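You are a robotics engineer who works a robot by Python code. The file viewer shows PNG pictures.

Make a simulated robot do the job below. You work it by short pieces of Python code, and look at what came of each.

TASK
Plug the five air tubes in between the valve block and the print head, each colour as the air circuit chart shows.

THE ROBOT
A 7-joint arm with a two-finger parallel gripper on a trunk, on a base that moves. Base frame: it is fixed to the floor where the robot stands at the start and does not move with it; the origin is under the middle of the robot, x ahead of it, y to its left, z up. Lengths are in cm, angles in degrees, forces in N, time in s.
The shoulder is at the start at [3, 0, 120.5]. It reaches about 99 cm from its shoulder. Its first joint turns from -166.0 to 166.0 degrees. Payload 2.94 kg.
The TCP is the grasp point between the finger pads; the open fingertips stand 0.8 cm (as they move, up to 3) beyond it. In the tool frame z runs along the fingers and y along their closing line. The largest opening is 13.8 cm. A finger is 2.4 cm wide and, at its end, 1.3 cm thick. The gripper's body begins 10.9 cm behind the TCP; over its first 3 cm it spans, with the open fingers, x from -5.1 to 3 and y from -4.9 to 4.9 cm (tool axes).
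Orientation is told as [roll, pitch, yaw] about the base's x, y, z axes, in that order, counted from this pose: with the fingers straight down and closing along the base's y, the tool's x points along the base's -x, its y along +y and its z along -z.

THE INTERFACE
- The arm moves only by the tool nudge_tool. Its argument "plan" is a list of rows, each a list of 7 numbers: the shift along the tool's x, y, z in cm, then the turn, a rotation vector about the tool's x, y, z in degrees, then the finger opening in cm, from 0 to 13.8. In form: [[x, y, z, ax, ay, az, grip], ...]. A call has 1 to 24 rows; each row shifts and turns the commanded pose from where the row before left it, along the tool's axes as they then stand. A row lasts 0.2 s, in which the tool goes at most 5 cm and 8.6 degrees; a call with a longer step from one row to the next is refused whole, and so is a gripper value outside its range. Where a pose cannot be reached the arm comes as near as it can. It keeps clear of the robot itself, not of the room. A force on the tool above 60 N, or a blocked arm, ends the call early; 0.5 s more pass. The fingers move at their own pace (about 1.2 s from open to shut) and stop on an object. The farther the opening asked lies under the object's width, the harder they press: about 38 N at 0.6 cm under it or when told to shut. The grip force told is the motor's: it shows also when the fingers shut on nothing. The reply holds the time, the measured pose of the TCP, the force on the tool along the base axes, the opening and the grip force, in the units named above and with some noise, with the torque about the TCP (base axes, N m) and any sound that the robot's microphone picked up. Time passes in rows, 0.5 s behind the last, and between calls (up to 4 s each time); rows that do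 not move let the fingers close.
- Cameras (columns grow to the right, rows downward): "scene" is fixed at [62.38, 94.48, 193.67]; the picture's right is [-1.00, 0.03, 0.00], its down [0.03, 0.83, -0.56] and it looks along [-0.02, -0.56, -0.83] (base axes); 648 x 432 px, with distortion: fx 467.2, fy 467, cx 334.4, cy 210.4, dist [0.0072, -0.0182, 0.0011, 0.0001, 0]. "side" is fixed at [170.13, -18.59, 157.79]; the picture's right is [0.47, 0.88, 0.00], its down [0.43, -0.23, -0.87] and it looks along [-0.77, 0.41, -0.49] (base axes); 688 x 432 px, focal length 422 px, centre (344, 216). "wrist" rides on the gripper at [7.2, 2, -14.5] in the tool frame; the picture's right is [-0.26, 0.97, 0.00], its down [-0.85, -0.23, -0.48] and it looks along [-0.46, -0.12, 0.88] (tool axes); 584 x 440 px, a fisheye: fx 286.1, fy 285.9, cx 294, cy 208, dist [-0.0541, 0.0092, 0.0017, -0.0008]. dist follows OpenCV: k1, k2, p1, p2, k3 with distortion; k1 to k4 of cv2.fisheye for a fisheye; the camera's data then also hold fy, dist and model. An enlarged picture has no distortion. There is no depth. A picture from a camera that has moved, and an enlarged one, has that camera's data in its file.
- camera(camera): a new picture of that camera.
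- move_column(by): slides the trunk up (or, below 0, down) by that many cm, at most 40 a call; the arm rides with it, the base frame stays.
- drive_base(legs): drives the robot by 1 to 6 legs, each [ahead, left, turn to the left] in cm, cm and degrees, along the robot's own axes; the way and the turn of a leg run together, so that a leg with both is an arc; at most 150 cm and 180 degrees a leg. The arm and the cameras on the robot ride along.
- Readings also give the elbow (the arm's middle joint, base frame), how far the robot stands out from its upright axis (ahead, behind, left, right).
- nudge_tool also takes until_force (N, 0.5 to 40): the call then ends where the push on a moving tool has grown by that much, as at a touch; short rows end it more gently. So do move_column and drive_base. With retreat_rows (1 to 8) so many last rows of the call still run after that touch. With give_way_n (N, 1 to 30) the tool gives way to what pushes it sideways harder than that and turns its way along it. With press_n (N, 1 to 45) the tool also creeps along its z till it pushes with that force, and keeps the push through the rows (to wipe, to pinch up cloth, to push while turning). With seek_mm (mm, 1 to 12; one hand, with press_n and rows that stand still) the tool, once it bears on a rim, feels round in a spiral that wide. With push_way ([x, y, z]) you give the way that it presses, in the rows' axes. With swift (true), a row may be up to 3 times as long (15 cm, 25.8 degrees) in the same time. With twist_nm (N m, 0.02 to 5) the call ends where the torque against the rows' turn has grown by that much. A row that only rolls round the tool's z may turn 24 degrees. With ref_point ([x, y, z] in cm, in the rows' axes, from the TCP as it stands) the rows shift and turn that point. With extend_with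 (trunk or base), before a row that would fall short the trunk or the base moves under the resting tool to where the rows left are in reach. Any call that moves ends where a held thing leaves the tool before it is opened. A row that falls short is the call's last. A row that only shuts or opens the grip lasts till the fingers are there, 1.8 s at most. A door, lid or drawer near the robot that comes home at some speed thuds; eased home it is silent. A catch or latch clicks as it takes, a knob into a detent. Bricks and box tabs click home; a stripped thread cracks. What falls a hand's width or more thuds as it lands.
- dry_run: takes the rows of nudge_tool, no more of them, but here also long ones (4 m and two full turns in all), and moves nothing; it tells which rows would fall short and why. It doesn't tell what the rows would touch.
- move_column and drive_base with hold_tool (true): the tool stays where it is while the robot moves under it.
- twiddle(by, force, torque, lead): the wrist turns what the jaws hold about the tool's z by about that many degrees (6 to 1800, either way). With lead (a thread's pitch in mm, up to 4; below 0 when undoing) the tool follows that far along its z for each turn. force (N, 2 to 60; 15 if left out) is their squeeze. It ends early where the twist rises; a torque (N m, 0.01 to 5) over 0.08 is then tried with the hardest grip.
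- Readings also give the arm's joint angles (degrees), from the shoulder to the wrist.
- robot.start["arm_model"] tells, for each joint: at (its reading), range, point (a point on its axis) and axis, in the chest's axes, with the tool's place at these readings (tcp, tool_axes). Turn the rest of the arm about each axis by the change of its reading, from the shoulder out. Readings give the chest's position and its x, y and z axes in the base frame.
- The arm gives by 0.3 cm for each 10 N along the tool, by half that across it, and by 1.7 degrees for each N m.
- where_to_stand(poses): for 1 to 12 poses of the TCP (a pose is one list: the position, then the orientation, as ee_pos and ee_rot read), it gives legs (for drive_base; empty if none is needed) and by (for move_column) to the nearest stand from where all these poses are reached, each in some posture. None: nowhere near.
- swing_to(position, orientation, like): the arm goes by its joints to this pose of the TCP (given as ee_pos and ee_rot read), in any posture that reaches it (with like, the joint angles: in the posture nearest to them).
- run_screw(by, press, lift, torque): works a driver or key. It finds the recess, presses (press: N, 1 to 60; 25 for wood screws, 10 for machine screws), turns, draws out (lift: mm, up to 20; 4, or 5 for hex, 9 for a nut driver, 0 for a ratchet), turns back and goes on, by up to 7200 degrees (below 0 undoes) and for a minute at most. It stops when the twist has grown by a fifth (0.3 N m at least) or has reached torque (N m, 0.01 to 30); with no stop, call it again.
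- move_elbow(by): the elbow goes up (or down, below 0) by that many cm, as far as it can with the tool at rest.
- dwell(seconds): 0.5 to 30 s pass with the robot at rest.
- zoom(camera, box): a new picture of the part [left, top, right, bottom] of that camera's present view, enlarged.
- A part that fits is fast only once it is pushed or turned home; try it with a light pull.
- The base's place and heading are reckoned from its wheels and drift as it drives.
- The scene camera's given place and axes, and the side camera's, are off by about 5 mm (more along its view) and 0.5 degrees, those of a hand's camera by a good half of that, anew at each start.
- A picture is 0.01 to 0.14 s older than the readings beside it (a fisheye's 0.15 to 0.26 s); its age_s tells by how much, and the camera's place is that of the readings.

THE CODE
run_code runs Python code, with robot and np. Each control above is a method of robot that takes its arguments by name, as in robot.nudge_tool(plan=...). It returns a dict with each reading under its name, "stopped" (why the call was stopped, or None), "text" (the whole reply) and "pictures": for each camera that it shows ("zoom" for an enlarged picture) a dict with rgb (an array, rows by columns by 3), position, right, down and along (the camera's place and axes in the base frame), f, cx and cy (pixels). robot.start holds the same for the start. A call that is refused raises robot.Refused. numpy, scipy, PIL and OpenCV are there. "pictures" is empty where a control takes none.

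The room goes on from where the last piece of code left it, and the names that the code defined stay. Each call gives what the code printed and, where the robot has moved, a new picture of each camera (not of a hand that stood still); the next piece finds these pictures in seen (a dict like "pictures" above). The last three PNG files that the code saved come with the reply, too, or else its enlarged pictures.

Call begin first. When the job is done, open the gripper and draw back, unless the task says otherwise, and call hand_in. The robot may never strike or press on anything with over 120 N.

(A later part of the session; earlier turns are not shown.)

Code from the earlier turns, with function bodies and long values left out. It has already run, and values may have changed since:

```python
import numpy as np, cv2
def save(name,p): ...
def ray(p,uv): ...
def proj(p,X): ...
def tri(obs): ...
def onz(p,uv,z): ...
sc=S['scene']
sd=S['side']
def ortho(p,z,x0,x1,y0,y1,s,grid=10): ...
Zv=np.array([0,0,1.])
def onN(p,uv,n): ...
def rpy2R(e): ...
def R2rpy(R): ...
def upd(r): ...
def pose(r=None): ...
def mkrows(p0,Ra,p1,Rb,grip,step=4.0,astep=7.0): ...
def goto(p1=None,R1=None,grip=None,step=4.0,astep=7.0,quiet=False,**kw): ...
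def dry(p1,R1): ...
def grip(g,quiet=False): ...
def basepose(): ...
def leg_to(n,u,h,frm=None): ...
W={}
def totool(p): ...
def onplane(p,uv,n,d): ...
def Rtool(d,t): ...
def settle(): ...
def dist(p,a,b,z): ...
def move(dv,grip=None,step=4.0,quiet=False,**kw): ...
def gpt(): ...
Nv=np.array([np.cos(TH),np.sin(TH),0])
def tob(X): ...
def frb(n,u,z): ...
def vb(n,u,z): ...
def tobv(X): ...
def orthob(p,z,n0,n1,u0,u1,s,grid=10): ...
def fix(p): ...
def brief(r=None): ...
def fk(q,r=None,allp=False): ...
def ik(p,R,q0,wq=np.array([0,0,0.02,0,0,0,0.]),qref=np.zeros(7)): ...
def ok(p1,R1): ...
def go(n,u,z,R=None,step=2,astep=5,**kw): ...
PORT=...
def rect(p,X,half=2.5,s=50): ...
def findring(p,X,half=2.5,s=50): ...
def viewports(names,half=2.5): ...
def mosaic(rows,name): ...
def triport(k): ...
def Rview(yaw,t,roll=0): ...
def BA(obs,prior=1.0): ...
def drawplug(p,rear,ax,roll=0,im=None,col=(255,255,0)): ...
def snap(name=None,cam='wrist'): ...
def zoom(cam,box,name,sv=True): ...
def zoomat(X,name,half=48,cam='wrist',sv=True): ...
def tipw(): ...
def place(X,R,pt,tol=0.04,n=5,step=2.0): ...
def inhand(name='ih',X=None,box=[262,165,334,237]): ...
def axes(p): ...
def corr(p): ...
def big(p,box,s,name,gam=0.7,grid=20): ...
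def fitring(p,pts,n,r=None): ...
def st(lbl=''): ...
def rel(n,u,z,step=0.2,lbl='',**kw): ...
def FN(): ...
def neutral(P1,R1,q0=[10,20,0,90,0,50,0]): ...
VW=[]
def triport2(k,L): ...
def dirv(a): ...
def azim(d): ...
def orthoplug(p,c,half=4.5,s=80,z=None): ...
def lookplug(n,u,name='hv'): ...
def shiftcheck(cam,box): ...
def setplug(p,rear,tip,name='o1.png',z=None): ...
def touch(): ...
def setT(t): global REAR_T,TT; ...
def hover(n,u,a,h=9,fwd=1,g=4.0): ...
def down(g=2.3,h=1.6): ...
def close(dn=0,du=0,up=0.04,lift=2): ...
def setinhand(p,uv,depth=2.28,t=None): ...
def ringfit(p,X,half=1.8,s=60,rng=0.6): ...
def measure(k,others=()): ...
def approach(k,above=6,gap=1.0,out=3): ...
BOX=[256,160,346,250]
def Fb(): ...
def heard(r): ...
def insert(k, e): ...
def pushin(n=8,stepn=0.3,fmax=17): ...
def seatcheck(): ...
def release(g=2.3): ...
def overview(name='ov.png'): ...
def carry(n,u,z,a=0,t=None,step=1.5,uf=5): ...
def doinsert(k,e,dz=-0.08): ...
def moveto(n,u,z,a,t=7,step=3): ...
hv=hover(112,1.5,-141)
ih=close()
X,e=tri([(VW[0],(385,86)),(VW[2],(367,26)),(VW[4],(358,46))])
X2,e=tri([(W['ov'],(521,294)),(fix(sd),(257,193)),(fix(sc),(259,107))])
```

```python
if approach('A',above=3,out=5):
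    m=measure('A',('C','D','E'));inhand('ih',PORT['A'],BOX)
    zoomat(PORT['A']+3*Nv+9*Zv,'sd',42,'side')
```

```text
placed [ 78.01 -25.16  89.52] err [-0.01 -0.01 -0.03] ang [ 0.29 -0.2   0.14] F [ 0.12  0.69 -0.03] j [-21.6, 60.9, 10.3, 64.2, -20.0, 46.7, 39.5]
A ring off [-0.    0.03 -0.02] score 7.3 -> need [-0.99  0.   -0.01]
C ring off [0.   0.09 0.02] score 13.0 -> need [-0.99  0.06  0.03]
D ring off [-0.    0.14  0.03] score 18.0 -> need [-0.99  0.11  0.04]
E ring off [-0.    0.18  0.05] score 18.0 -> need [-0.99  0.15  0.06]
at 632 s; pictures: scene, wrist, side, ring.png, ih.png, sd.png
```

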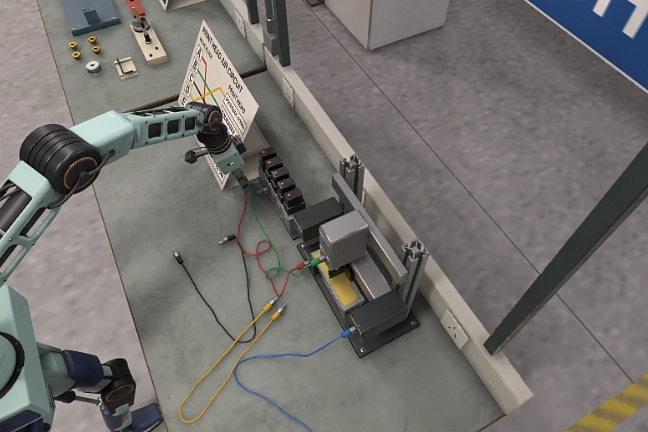

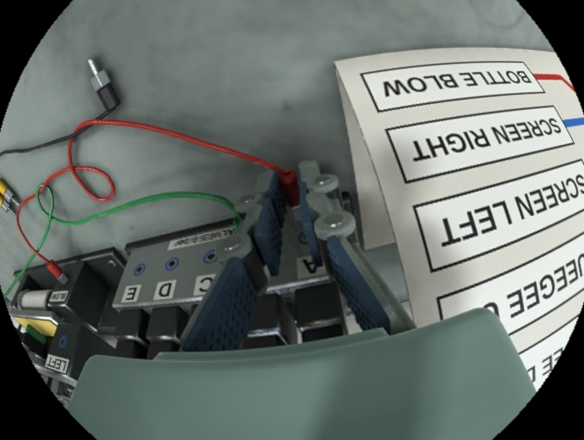

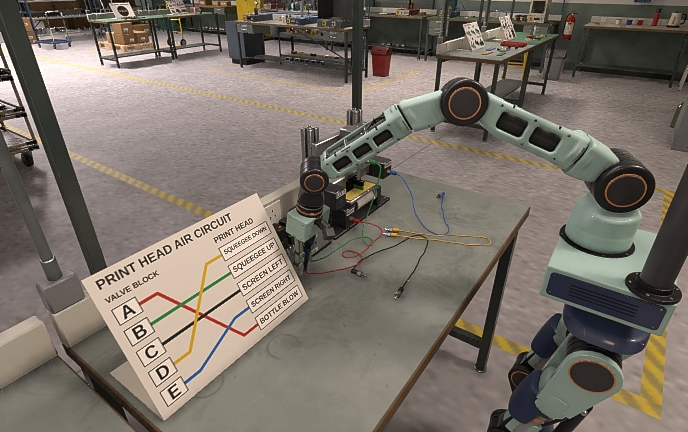

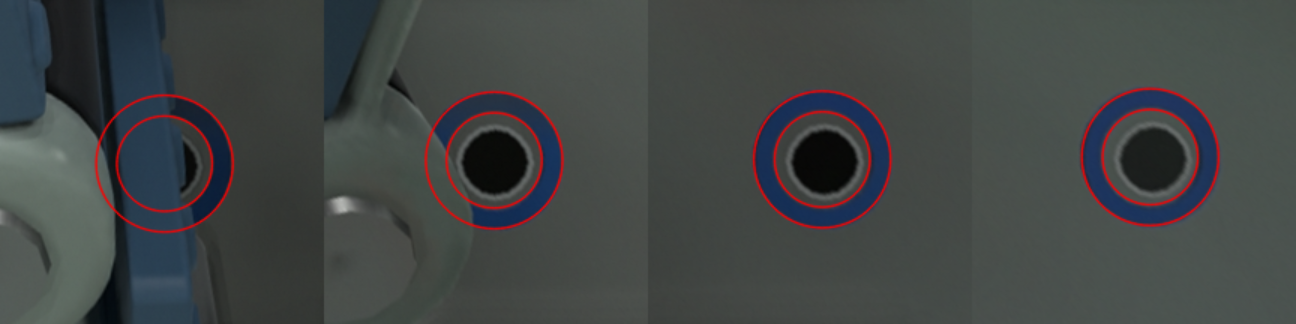

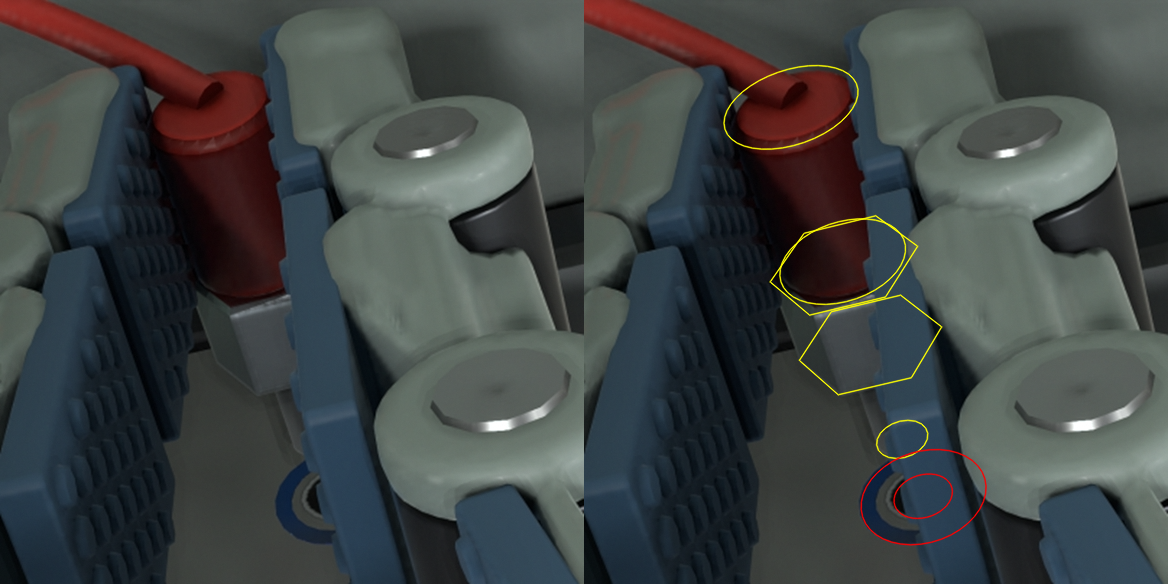

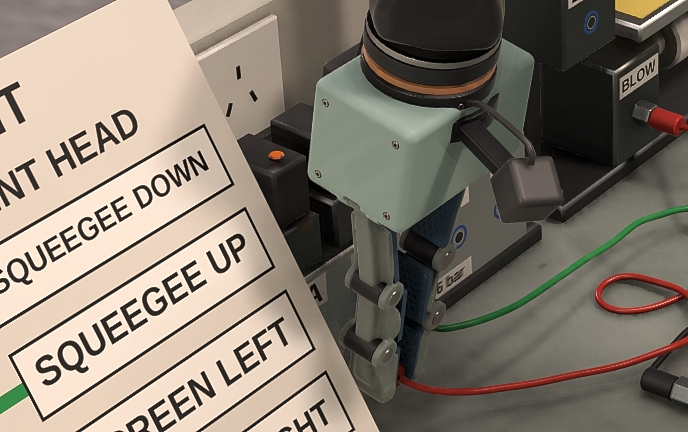

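```python
if doinsert('A',[-0.92,0.0,0.08]):
    zoomat(PORT['A']+3*Nv+9*Zv,'a',42,'side')
    grip(2.0,quiet=True);settle();st('open')
    rel(1.2,0,1.2,step=0.4,until_force=4);rel(2,0,2.5,step=0.6,until_force=4);rel(8,2,8,step=2,until_force=5);settle()
    zoomat(PORT['A']+2*Nv,'sd',26,'scene');overview()
print('chart',shiftcheck('side',(110,250,280,390)))
```

```text
line tip [ 77.57 -24.97  89.43] F [-0.17  0.39 -0.7 ] M [-0.   -0.01 -0.02] gap 1.37 38.5 rot [-0.3, -11.5, -158.9]
   tip [ 77.57 -24.97  89.43] F [0.1  0.39 0.03] M [ 0.06 -0.   -0.01] gap 1.37 37.6 rot [-0.3, -11.5, -158.9]
enter tip [ 76.68 -25.16  89.58] F [1.93 0.01 0.8 ] M [ 0.01 -0.04 -0.06] gap 1.37 37.5 rot [-0.3, -11.4, -158.9]
   tip [ 76.67 -25.15  89.58] F [2.5  0.8  0.11] M [ 0.01 -0.04 -0.06] gap 1.37 37.6 rot [-0.3, -11.4, -158.9]
depth 0.45
push tip [ 76.68 -25.02  89.5 ] F [4.29 1.14 0.5 ] M [ 0.02 -0.11 -0.05] gap 1.37 37.6 rot [-0.4, -11.3, -158.9]
     tip [ 76.68 -25.02  89.49] F [4.41 0.63 0.24] M [ 0.01 -0.05 -0.05] gap 1.37 37.7 rot [-0.4, -11.3, -158.9]
push tip [ 76.34 -25.22  89.58] F [ 3.94 -0.33 -1.2 ] M [ 0.02 -0.11 -0.06] gap 1.37 38.2 rot [-0.4, -11.3, -158.9]
     tip [ 76.34 -25.22  89.58] F [ 3.48  0.44 -0.33] M [ 0.04 -0.1  -0.06] gap 1.37 37.6 rot [-0.4, -11.3, -158.9]
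push tip [ 76.11 -25.1   89.63] F [7.86 0.96 0.2 ] M [ 0.06 -0.16 -0.05] gap 1.37 38.2 rot [-0.4, -11.0, -158.9]
     tip [ 76.11 -25.1   89.62] F [7.   0.92 0.33] M [-0.01 -0.17  0.  ] gap 1.37 37.8 rot [-0.4, -11.1, -158.8]
push tip [ 75.99 -25.16  89.53] F [10.32  0.66  1.2 ] M [ 0.08 -0.22 -0.02] gap 1.37 37.7 rot [-0.4, -10.9, -158.9]
     tip [ 75.98 -25.15  89.54] F [10.53  1.12  0.67] M [ 0.05 -0.2  -0.04] gap 1.37 37.8 rot [-0.4, -10.9, -158.9]
push tip [ 75.69 -25.14  89.51] F [8.91 0.34 0.6 ] M [-0.02 -0.23  0.03] gap 1.37 37.7 rot [-0.3, -10.8, -158.8]
    ['heard: snap']
     tip [ 75.69 -25.14  89.52] F [ 8.94 -0.51  0.41] M [ 0.   -0.16  0.  ] gap 1.37 37.5 rot [-0.3, -10.9, -158.8]
snap True depth 1.43
bottom tip [ 75.69 -25.18  89.61] F [11.05  0.92  0.3 ] M [ 0.01 -0.26 -0.05] gap 1.37 37.8 rot [-0.3, -10.8, -158.9]
     tip [ 75.69 -25.18  89.61] F [11.09  1.26  0.83] M [ 0.04 -0.24 -0.03] gap 1.37 37.8 rot [-0.3, -10.8, -158.9]
pull tip [ 75.69 -25.18  89.63] F [ 1.65 -1.27 -1.2 ] M [-0.02 -0.1   0.06] gap 1.37 37.9 rot [-0.1, -11.4, -158.8]
     tip [ 75.69 -25.17  89.63] F [ 1.45 -2.43 -0.74] M [-0.04 -0.11  0.06] gap 1.37 37.9 rot [-0.1, -11.4, -158.8]
pull tip [ 75.69 -25.18  89.64] F [-5.15 -1.99 -1.3 ] M [-0.08  0.04  0.1 ] gap 1.37 37.7 rot [-0.1, -11.8, -158.7]
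     tip [ 75.7  -25.17  89.64] F [-4.55 -2.84 -1.56] M [-0.08  0.02  0.08] gap 1.37 38.2 rot [-0.2, -11.8, -158.7]
held: True moved 0.01
unload tip [ 75.69 -25.18  89.64] F [-0.92 -1.57 -0.2 ] M [-0.04 -0.02  0.07] gap 1.37 38.0 rot [-0.1, -11.7, -158.7]
open tip [ 75.61 -24.95  89.5 ] F [ 0.15  0.3  -0.36] M [-0.    0.02  0.02] gap 2.01 0.1 rot [-0.1, -11.6, -158.7]
 tip [ 76.85 -25.07  90.75] F [ 0.28 -0.11  0.3 ] M [0.01 0.02 0.03] gap 2.01 0.0 rot [-0.1, -11.7, -158.7]
 tip [ 78.89 -24.97  93.28] F [-0.63  0.03  0.2 ] M [-0.    0.02 -0.05] gap 2.01 0.0 rot [-0.1, -11.7, -158.7]
 tip [ 86.96 -23.19 101.22] F [0.05 0.41 0.7 ] M [-0.02  0.01 -0.01] gap 2.01 0.1 rot [-0.1, -11.7, -158.7]
chart [0.08 0.02]
at 661 s; pictures: scene, wrist, side, a.png, sd.png, ov.png
```

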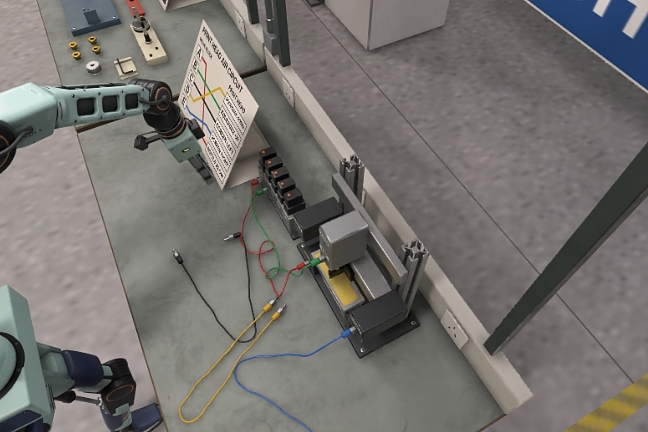

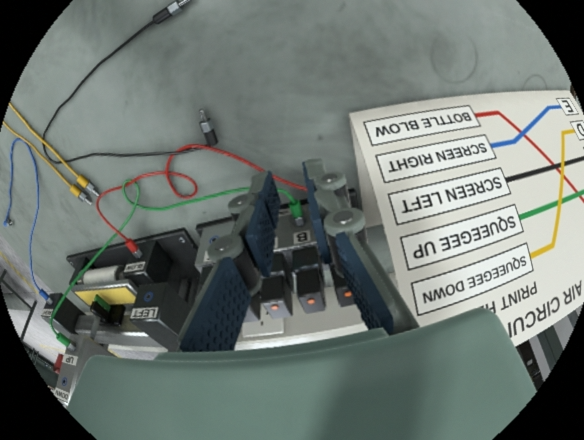

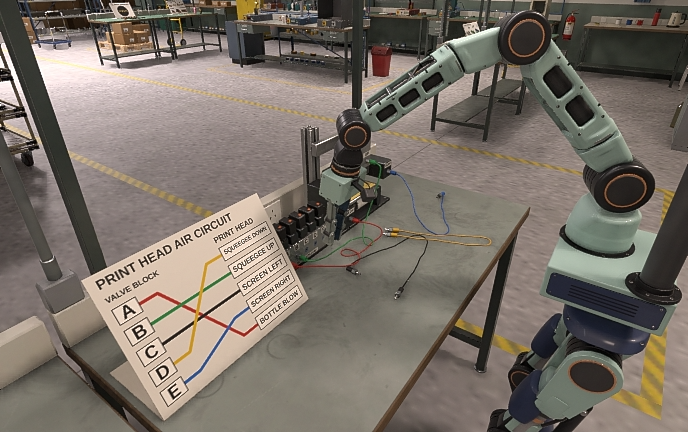

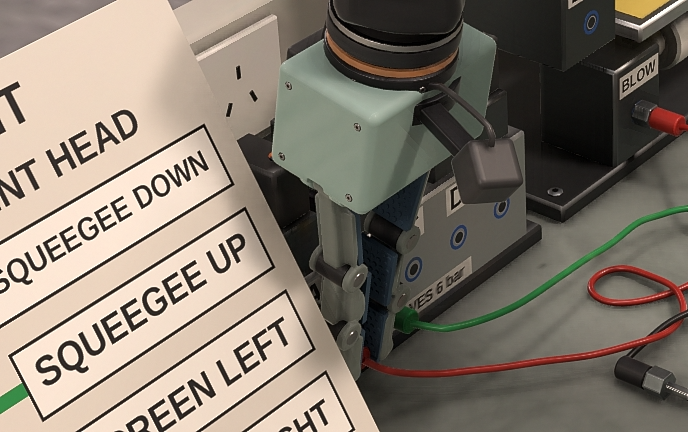

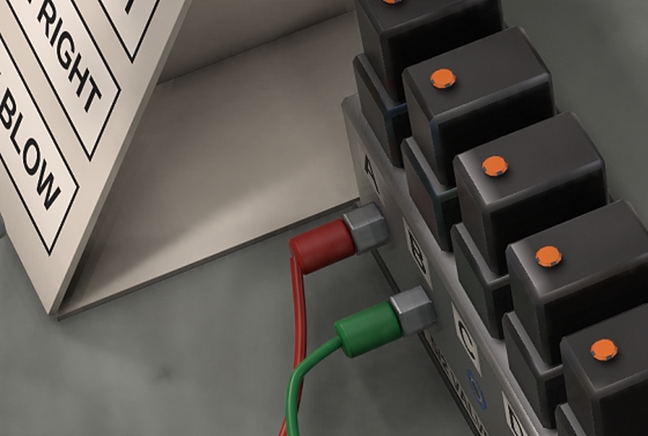

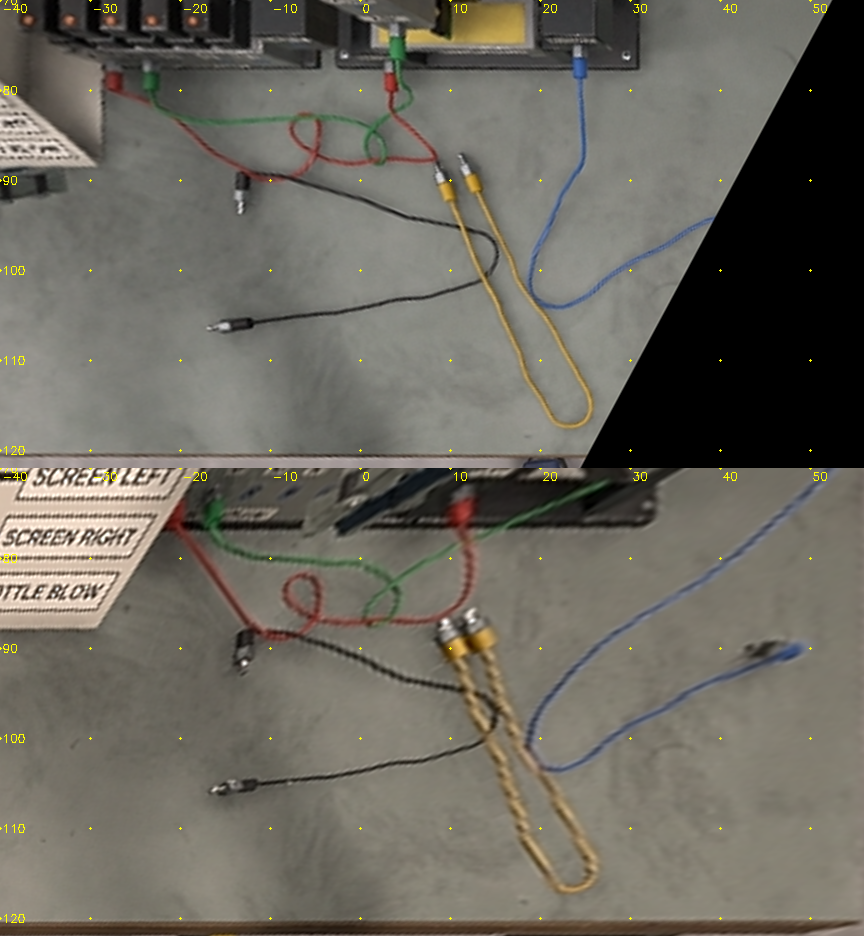

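```python
setT(7)
grip(4,quiet=True)
moveto(95,-8,104,0,t=0);settle()
w=snap('ov2');
p=zoomat(frb(91,-6,86),'a',75)
save('o1.png',orthob(w,85.5,78,112,-22,22,20,5))
```

```text
t 663.0 | TCP [ 94.86  -8.   106.72] G [ 95.19  -8.01 104.04] rot [0.1, 0.0, -159.2] F [-0.76 -0.03  1.2 ] gap 4.01 0.1 j [-1.6, 28.9, 15.4, 96.3, -8.8, 55.9, 21.3]
at 663 s; pictures: scene, wrist, side, a.png, o1.png
```

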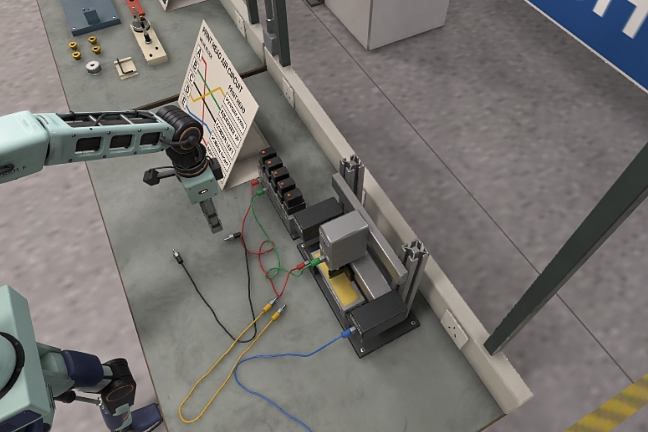

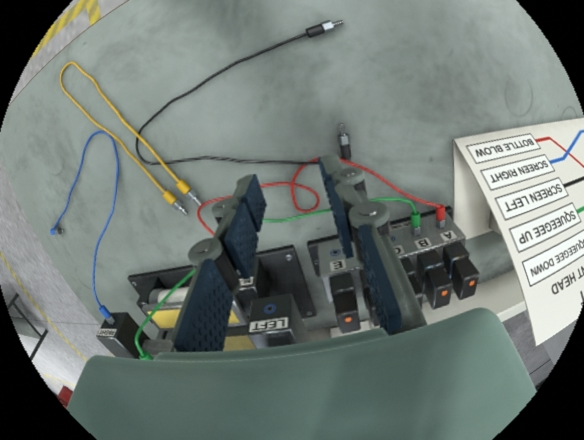

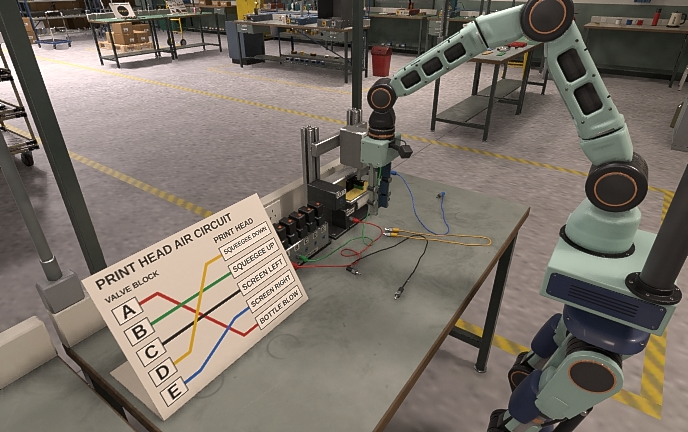

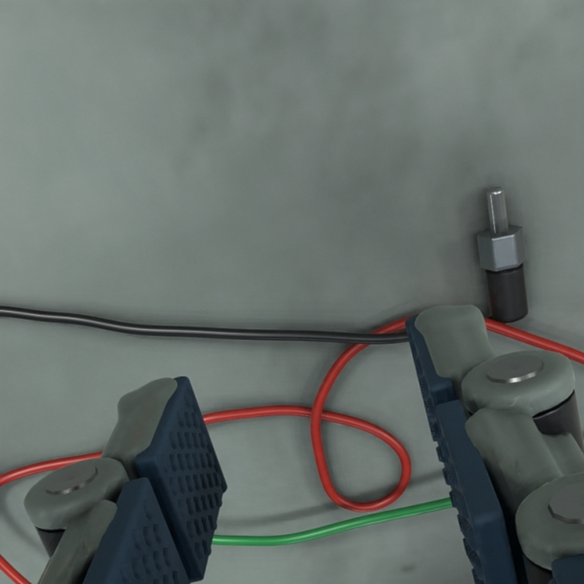

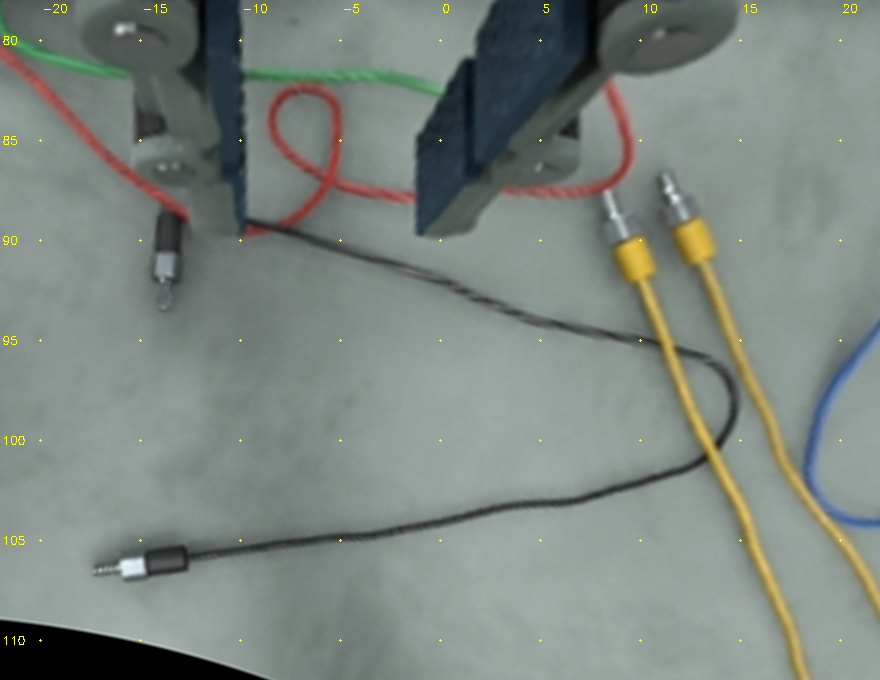

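```python
R1=Rtool(dirv(69),0);TIP=np.array([0,0.03,3.0])
C=frb(92.35,0.5,85.15)
assert ok(C+[0,0,5]-R1@TIP,R1)
goto(C+vb(4,0,10)-R1@TIP,R1,grip=1.9,step=2.5,quiet=True)
place(C+[0,0,2.0],R1,TIP,tol=0.15,n=2,step=1.5)
rel(0,0,-2.6,step=0.15,until_force=2.5,lbl='touch');settle();print(tob(pose()[0]+pose()[1]@TIP))
zoom('wrist',[240,130,350,240],'a')
grip(0,quiet=True);settle();st('closed')
rel(0,0,1.2,step=0.3);settle()
zoom('wrist',[240,130,350,240],'b')
```

```text
placed [92.31  0.45 87.25] err [-0.04 -0.05  0.1 ] ang [-0.09  0.04 -0.2 ] F [-0.35 -0.23 -0.06] j [13.8, 48.5, 23.7, 97.4, -27.7, 40.1, -43.4]
touch tip [90.9  -3.27 84.81] F [0.54 0.01 0.5 ] M [0.   0.01 0.02] gap 1.93 0.0 rot [0.0, -0.1, -90.3]
    ["stopped in row 18: the force on the tool changed by as much as was asked; the commanded pose now lies on the row's line, as far along as the tool got"]
[92.31  0.32 84.93]
closed tip [91.03 -3.21 84.83] F [-0.07 -0.11  0.23] M [ 0.01 -0.01  0.01] gap 0.22 38.0 rot [0.0, -0.1, -90.3]
 tip [91.15 -3.2  85.95] F [0.14 0.37 0.8 ] M [0.02 0.02 0.02] gap 0.22 38.3 rot [-0.1, -0.1, -90.3]
at 677 s; pictures: scene, wrist, side, a.png, b.png
```

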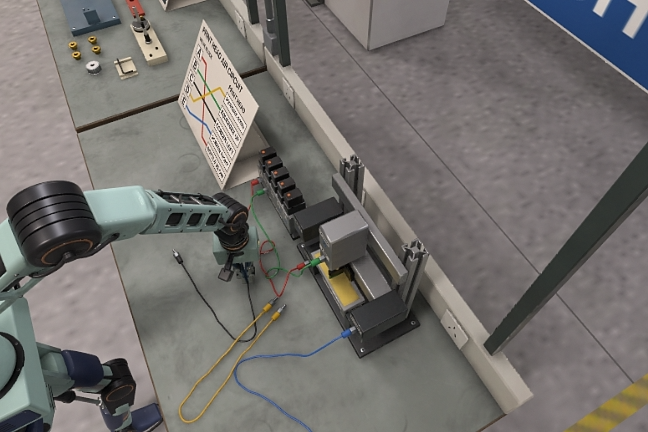

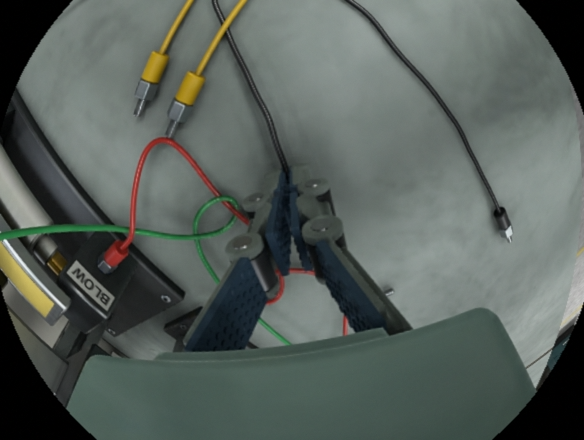

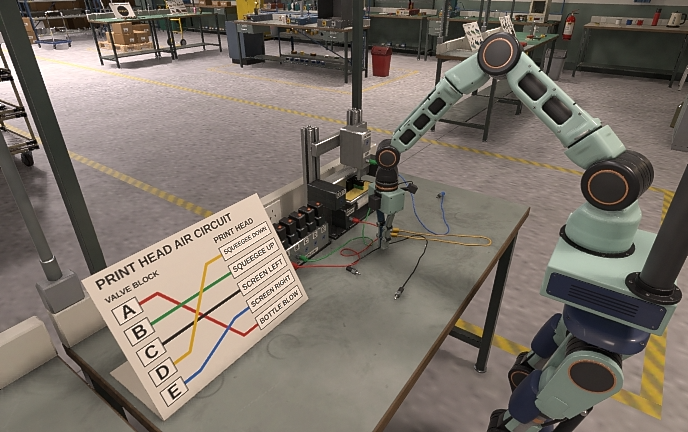

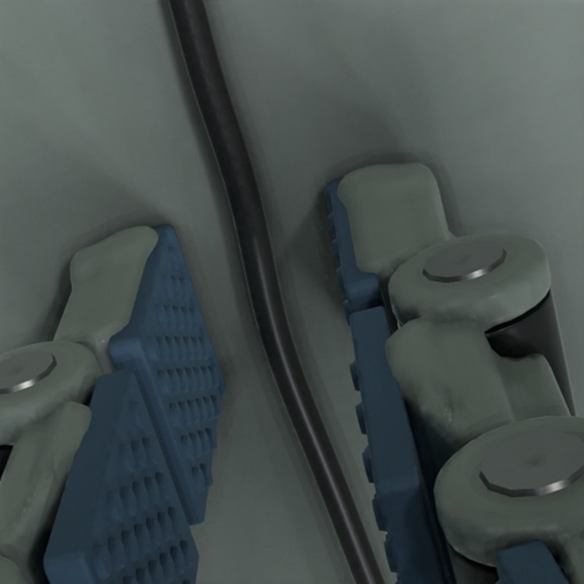

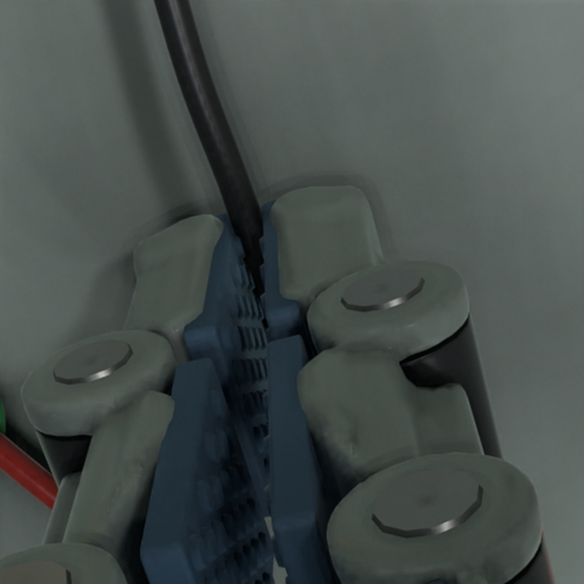

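```python
r=rel(4,6,0.5,step=0.5,until_force=3);settle()
zoom('side',[325,225,415,290],'a')
if not r['stopped']:
    r=rel(5,3,0,step=0.5,until_force=3);settle()
    zoom('side',[325,225,415,290],'b')
```

```text
tip [94.9   2.88 86.4 ] F [-0.95 -0.81 -0.4 ] M [-0.04 -0.01  0.  ] gap 0.22 37.9 rot [-0.1, -0.2, -90.3]
 tip [99.94  6.   86.53] F [-0.19 -0.78 -0.1 ] M [-0.02  0.02 -0.04] gap 0.22 38.0 rot [-0.1, -0.1, -90.3]
at 686 s; pictures: scene, wrist, side, a.png, b.png
```

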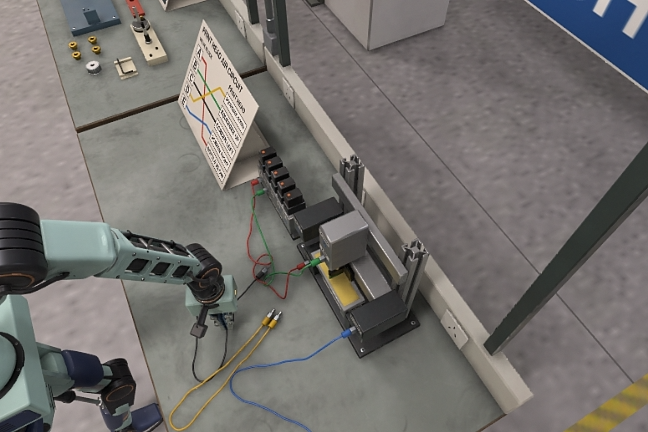

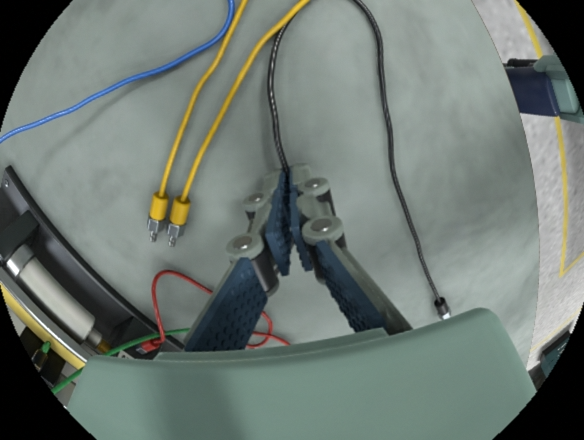

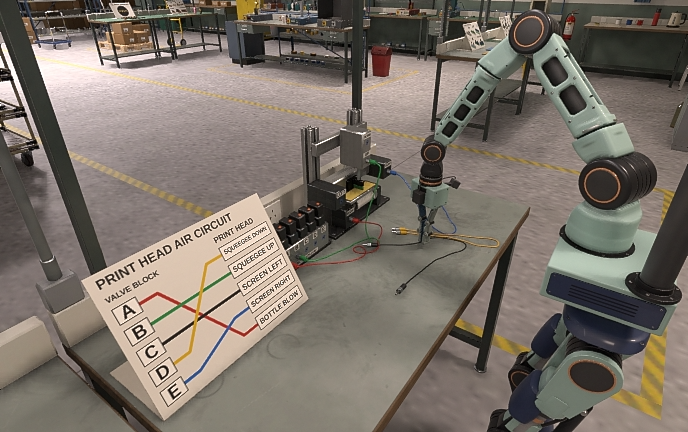

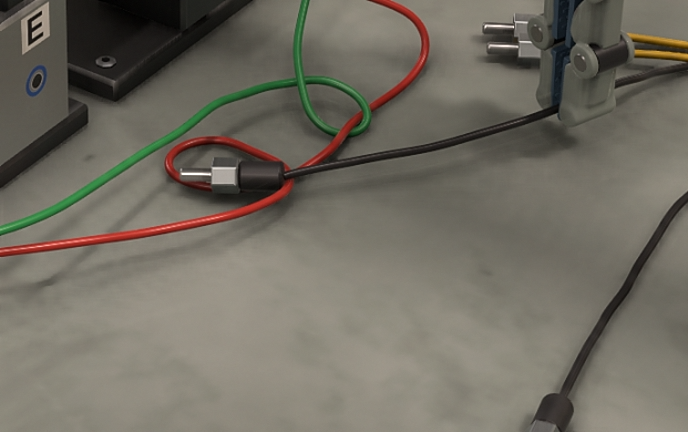

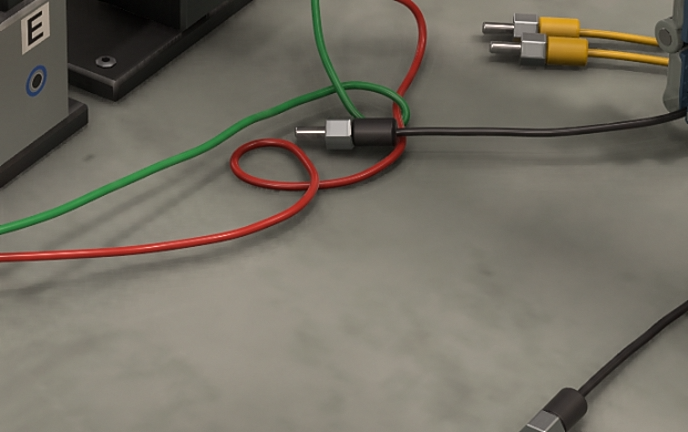

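```python
r=rel(8,-3,1.5,step=0.5,until_force=3);settle()
zoom('side',[345,215,505,315],'a')
```

```text
tip [107.93   2.95  87.94] F [-0.27 -0.43 -0.4 ] M [-0.01 -0.03  0.  ] gap 0.22 37.3 rot [-0.1, -0.1, -90.3]
at 691 s; pictures: scene, wrist, side, a.png
```

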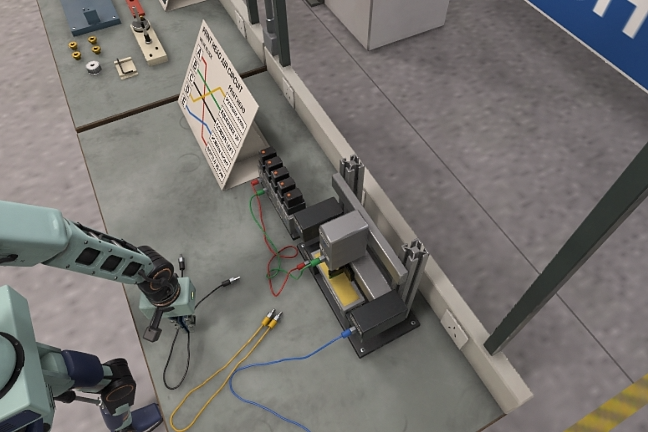

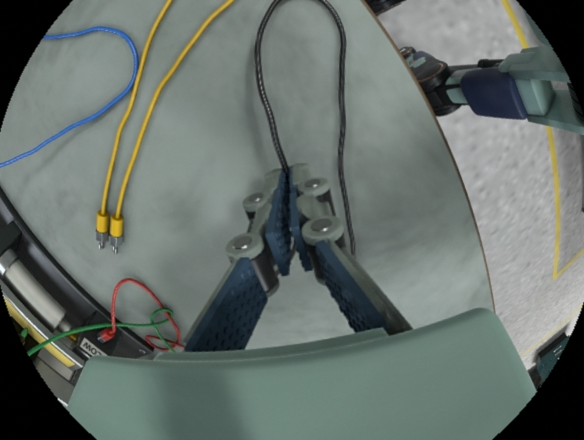

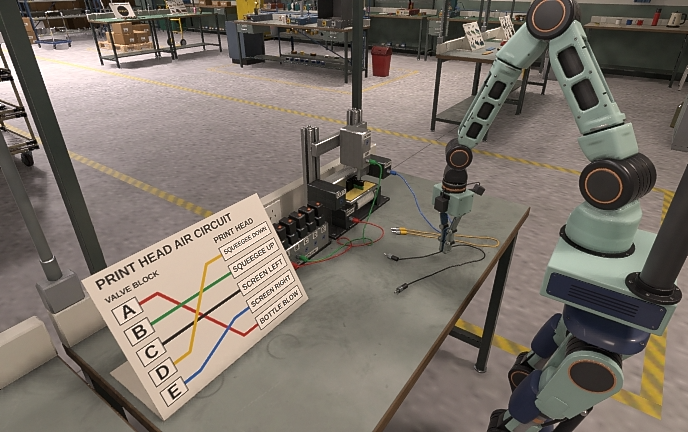

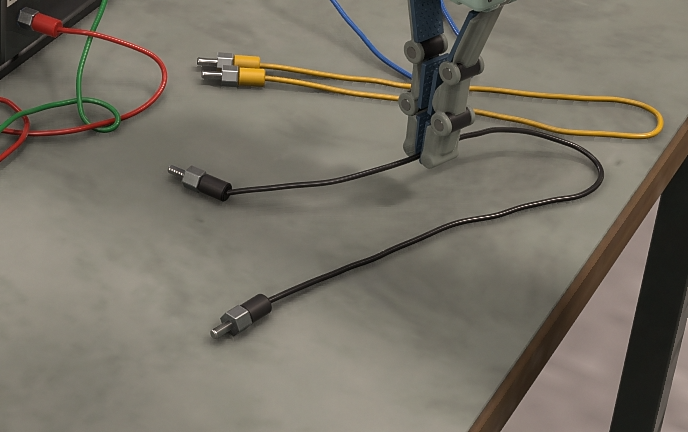

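```python
rel(0,0,-2.4,step=0.3,until_force=3);grip(2.5,quiet=True);rel(0,0,8,step=2)
grip(4,quiet=True)
hv=hover(106,-13,85)
```

```text
tip [107.92   2.96  85.57] F [-0.99  0.49 -0.7 ] M [-0.01 -0.01  0.01] gap 0.19 37.3 rot [0.0, -0.1, -90.3]
 tip [107.96   2.86  93.41] F [ 0.58 -0.44  0.3 ] M [ 0.01 -0.    0.  ] gap 2.55 0.1 rot [-0.2, 0.0, -90.3]
t 697.4 | TCP [105.98 -13.95  97.47] G [105.98 -13.95  94.77] rot [0.1, -7.0, -74.1] F [ 0.62 -0.34 -0.2 ] gap 4.02 0.1 j [10.0, 30.5, 36.6, 120.7, -21.3, 32.5, -43.9]
at 698 s; pictures: scene, wrist, side, hv.png
```

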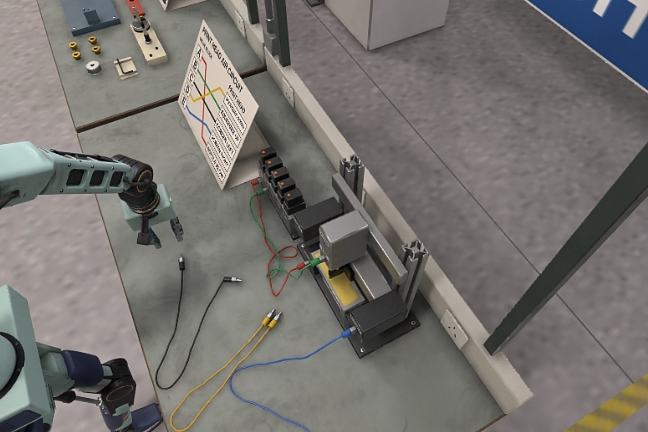

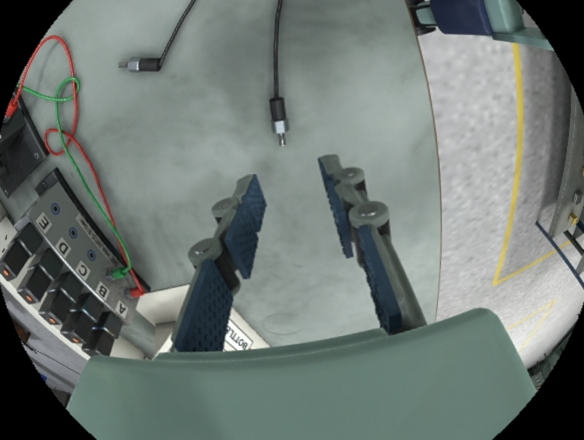

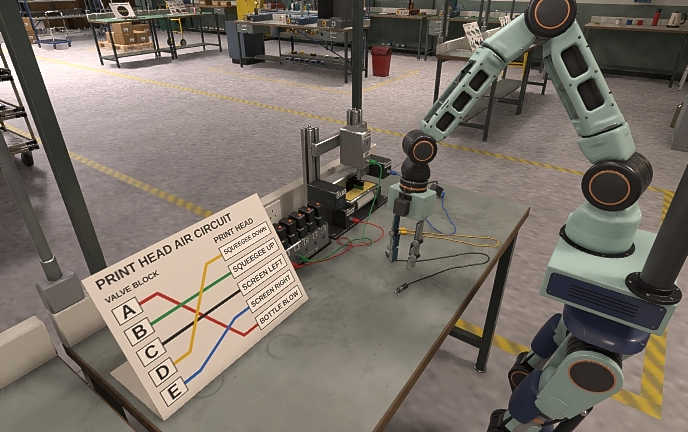

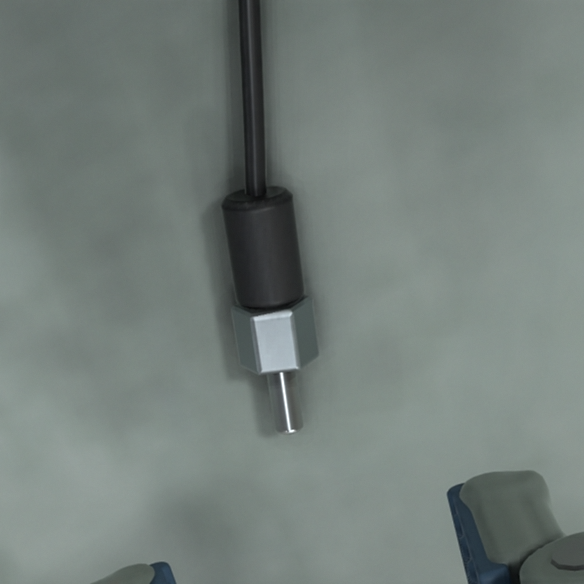

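```python
setplug(hv,(257,198),(289,427),name=None)
down();td=touch()
ih=close()
```

```text
rear [106.19 -10.53  85.82] az 76.12569720206504 len 4.548461311333161
placed [106.21 -10.51  87.39] err [ 0.02  0.02 -0.03] ang [-0.1   0.02  0.27] F [-0.13  0.04  0.03] j [3.9, 37.9, 24.4, 123.8, -27.0, 19.2, -34.5]
touch tip [105.11 -14.91  85.47] F [-0.09  0.04 -0.3 ] M [ 0.01  0.01 -0.01] gap 2.29 0.1 rot [0.0, -7.1, -82.7]
    ["stopped in row 14: the force on the tool changed by as much as was asked; the commanded pose now lies on the row's line, as far along as the tool got"]
rear pt at [106.22 -10.37  85.78] plug [106.19 -10.53  85.82]
in tool [0.55 0.01 2.24] [-0.99 -0.    0.12]
rise tip [105.11 -14.91  85.47] F [ 0.12 -0.26 -0.5 ] M [-0.01 -0.02  0.01] gap 2.29 0.0 rot [0.0, -7.1, -82.7]
closed tip [105.11 -14.91  85.47] F [ 0.11  0.02 -0.07] M [ 0.02 -0.01  0.  ] gap 1.38 37.5 rot [0.0, -7.1, -82.7]
lifted tip [105.12 -15.15  87.73] F [ 0.52 -0.31 -0.3 ] M [ 0.    0.   -0.03] gap 1.38 37.9 rot [0.0, -7.1, -82.7]
{'tip': array([-3.88,  0.03,  2.82]), 't': 7.1, 'R': array([[-0.73,  0.63,  0.27],
       [ 0.6 ,  0.77, -0.21],
       [-0.34,  0.  , -0.94]])}
at 708 s; pictures: scene, wrist, side, td.png, ih0.png, ih.png
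```

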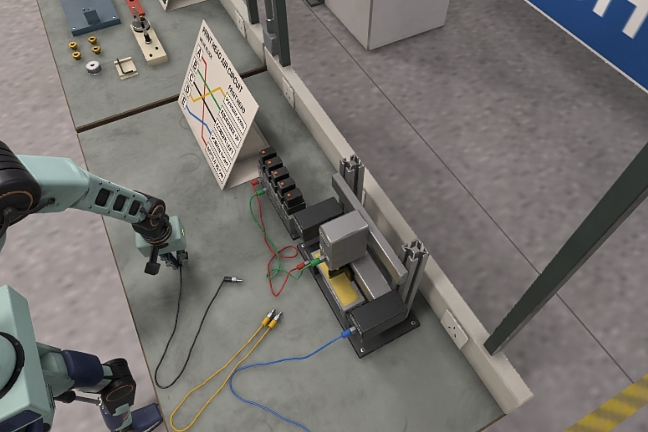

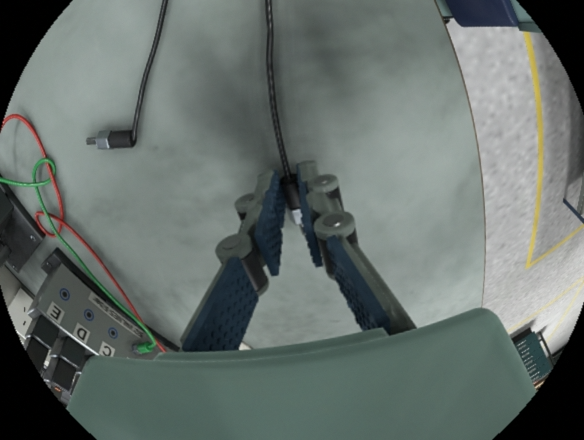

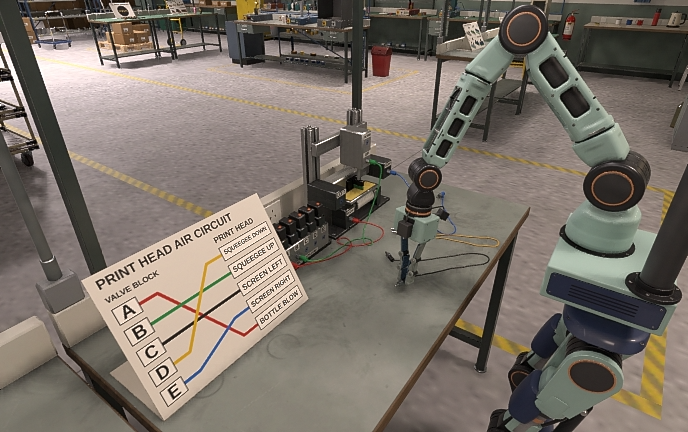

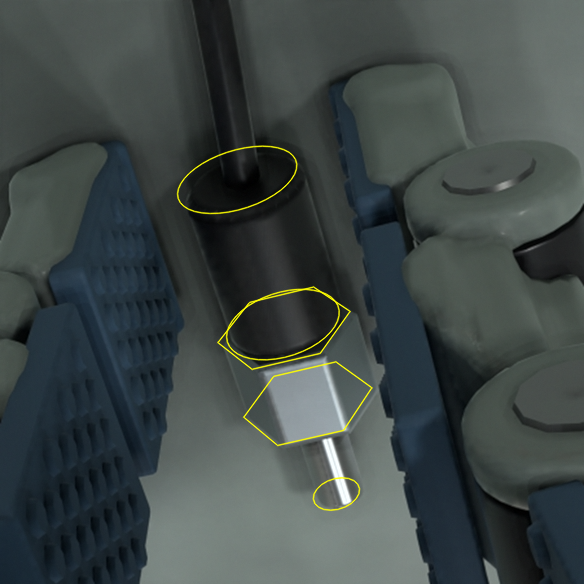

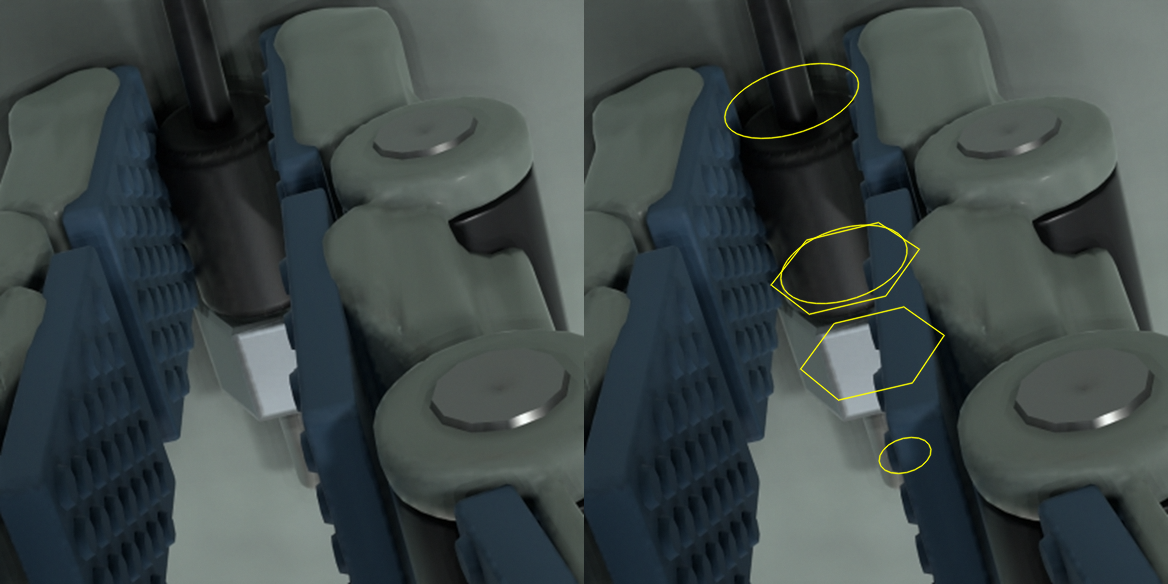

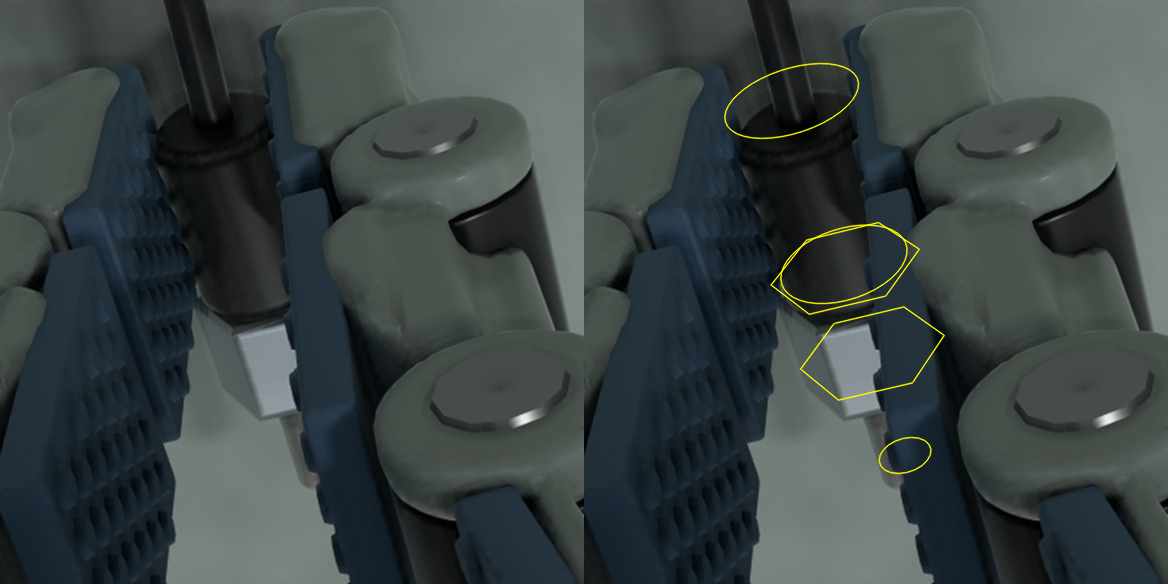

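```python
setinhand(ih,(214,122))
for k,u in zip('ABCDE',(-25.13,-21.13,-17.13,-13.13,-9.13)): PORT[k]=frb(77.08,u,89.6)
okk=carry(106,-24,92,80,uf=None) and carry(96,-22,94,20) and carry(87,-17.5,96,0)
if okk and approach('C',above=6,out=2):
    m=measure('C',('A','E'));inhand('ih',PORT['C'],BOX)
    zoomat(PORT['C']+3*Nv,'sd',30,'side')
```

```text
rear [0.51 0.03 2.23] tip [-4.12  0.02  2.81]
t 710.4 | TCP [105.83 -24.05  94.79] G [105.81 -24.04  92.09] rot [-0.3, -6.9, -79.3] F [ 0.07  0.19 -0.2 ] gap 1.38 37.9 j [-10.3, 37.0, 28.3, 112.1, -23.0, 31.3, -26.4]
t 714.9 | TCP [ 96.04 -21.93  96.62] G [ 96.05 -21.94  93.92] rot [0.3, -6.8, -139.3] F [ 0.65 -0.25  0.4 ] gap 1.38 37.7 j [-21.4, 39.0, 9.1, 97.9, -10.9, 37.2, 17.8]
t 719.5 | TCP [ 86.96 -17.31  98.75] G [ 86.97 -17.3   96.05] rot [-0.1, -6.8, -158.6] F [ 0.07  0.19 -1.1 ] gap 1.38 37.9 j [-18.9, 45.3, 3.6, 81.0, -7.0, 47.6, 26.3]
placed [ 78.   -17.06  89.67] err [-0.08  0.07  0.07] ang [-0.1   0.1  -0.09] F [ 0.03  0.42 -0.31] j [-17.7, 57.4, 3.1, 69.8, -6.9, 46.3, 24.8]
C ring off [-0.   -0.01  0.19] score 6.4 -> need [-0.89 -0.02  0.09]
A ring off [0.   0.08 0.28] score 0.7 -> need [-0.89  0.06  0.18]
E ring off [-0.    0.01  0.14] score 15.5 -> need [-0.89 -0.01  0.04]
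at 726 s; pictures: scene, wrist, side, ring.png, ih.png, sd.png
```

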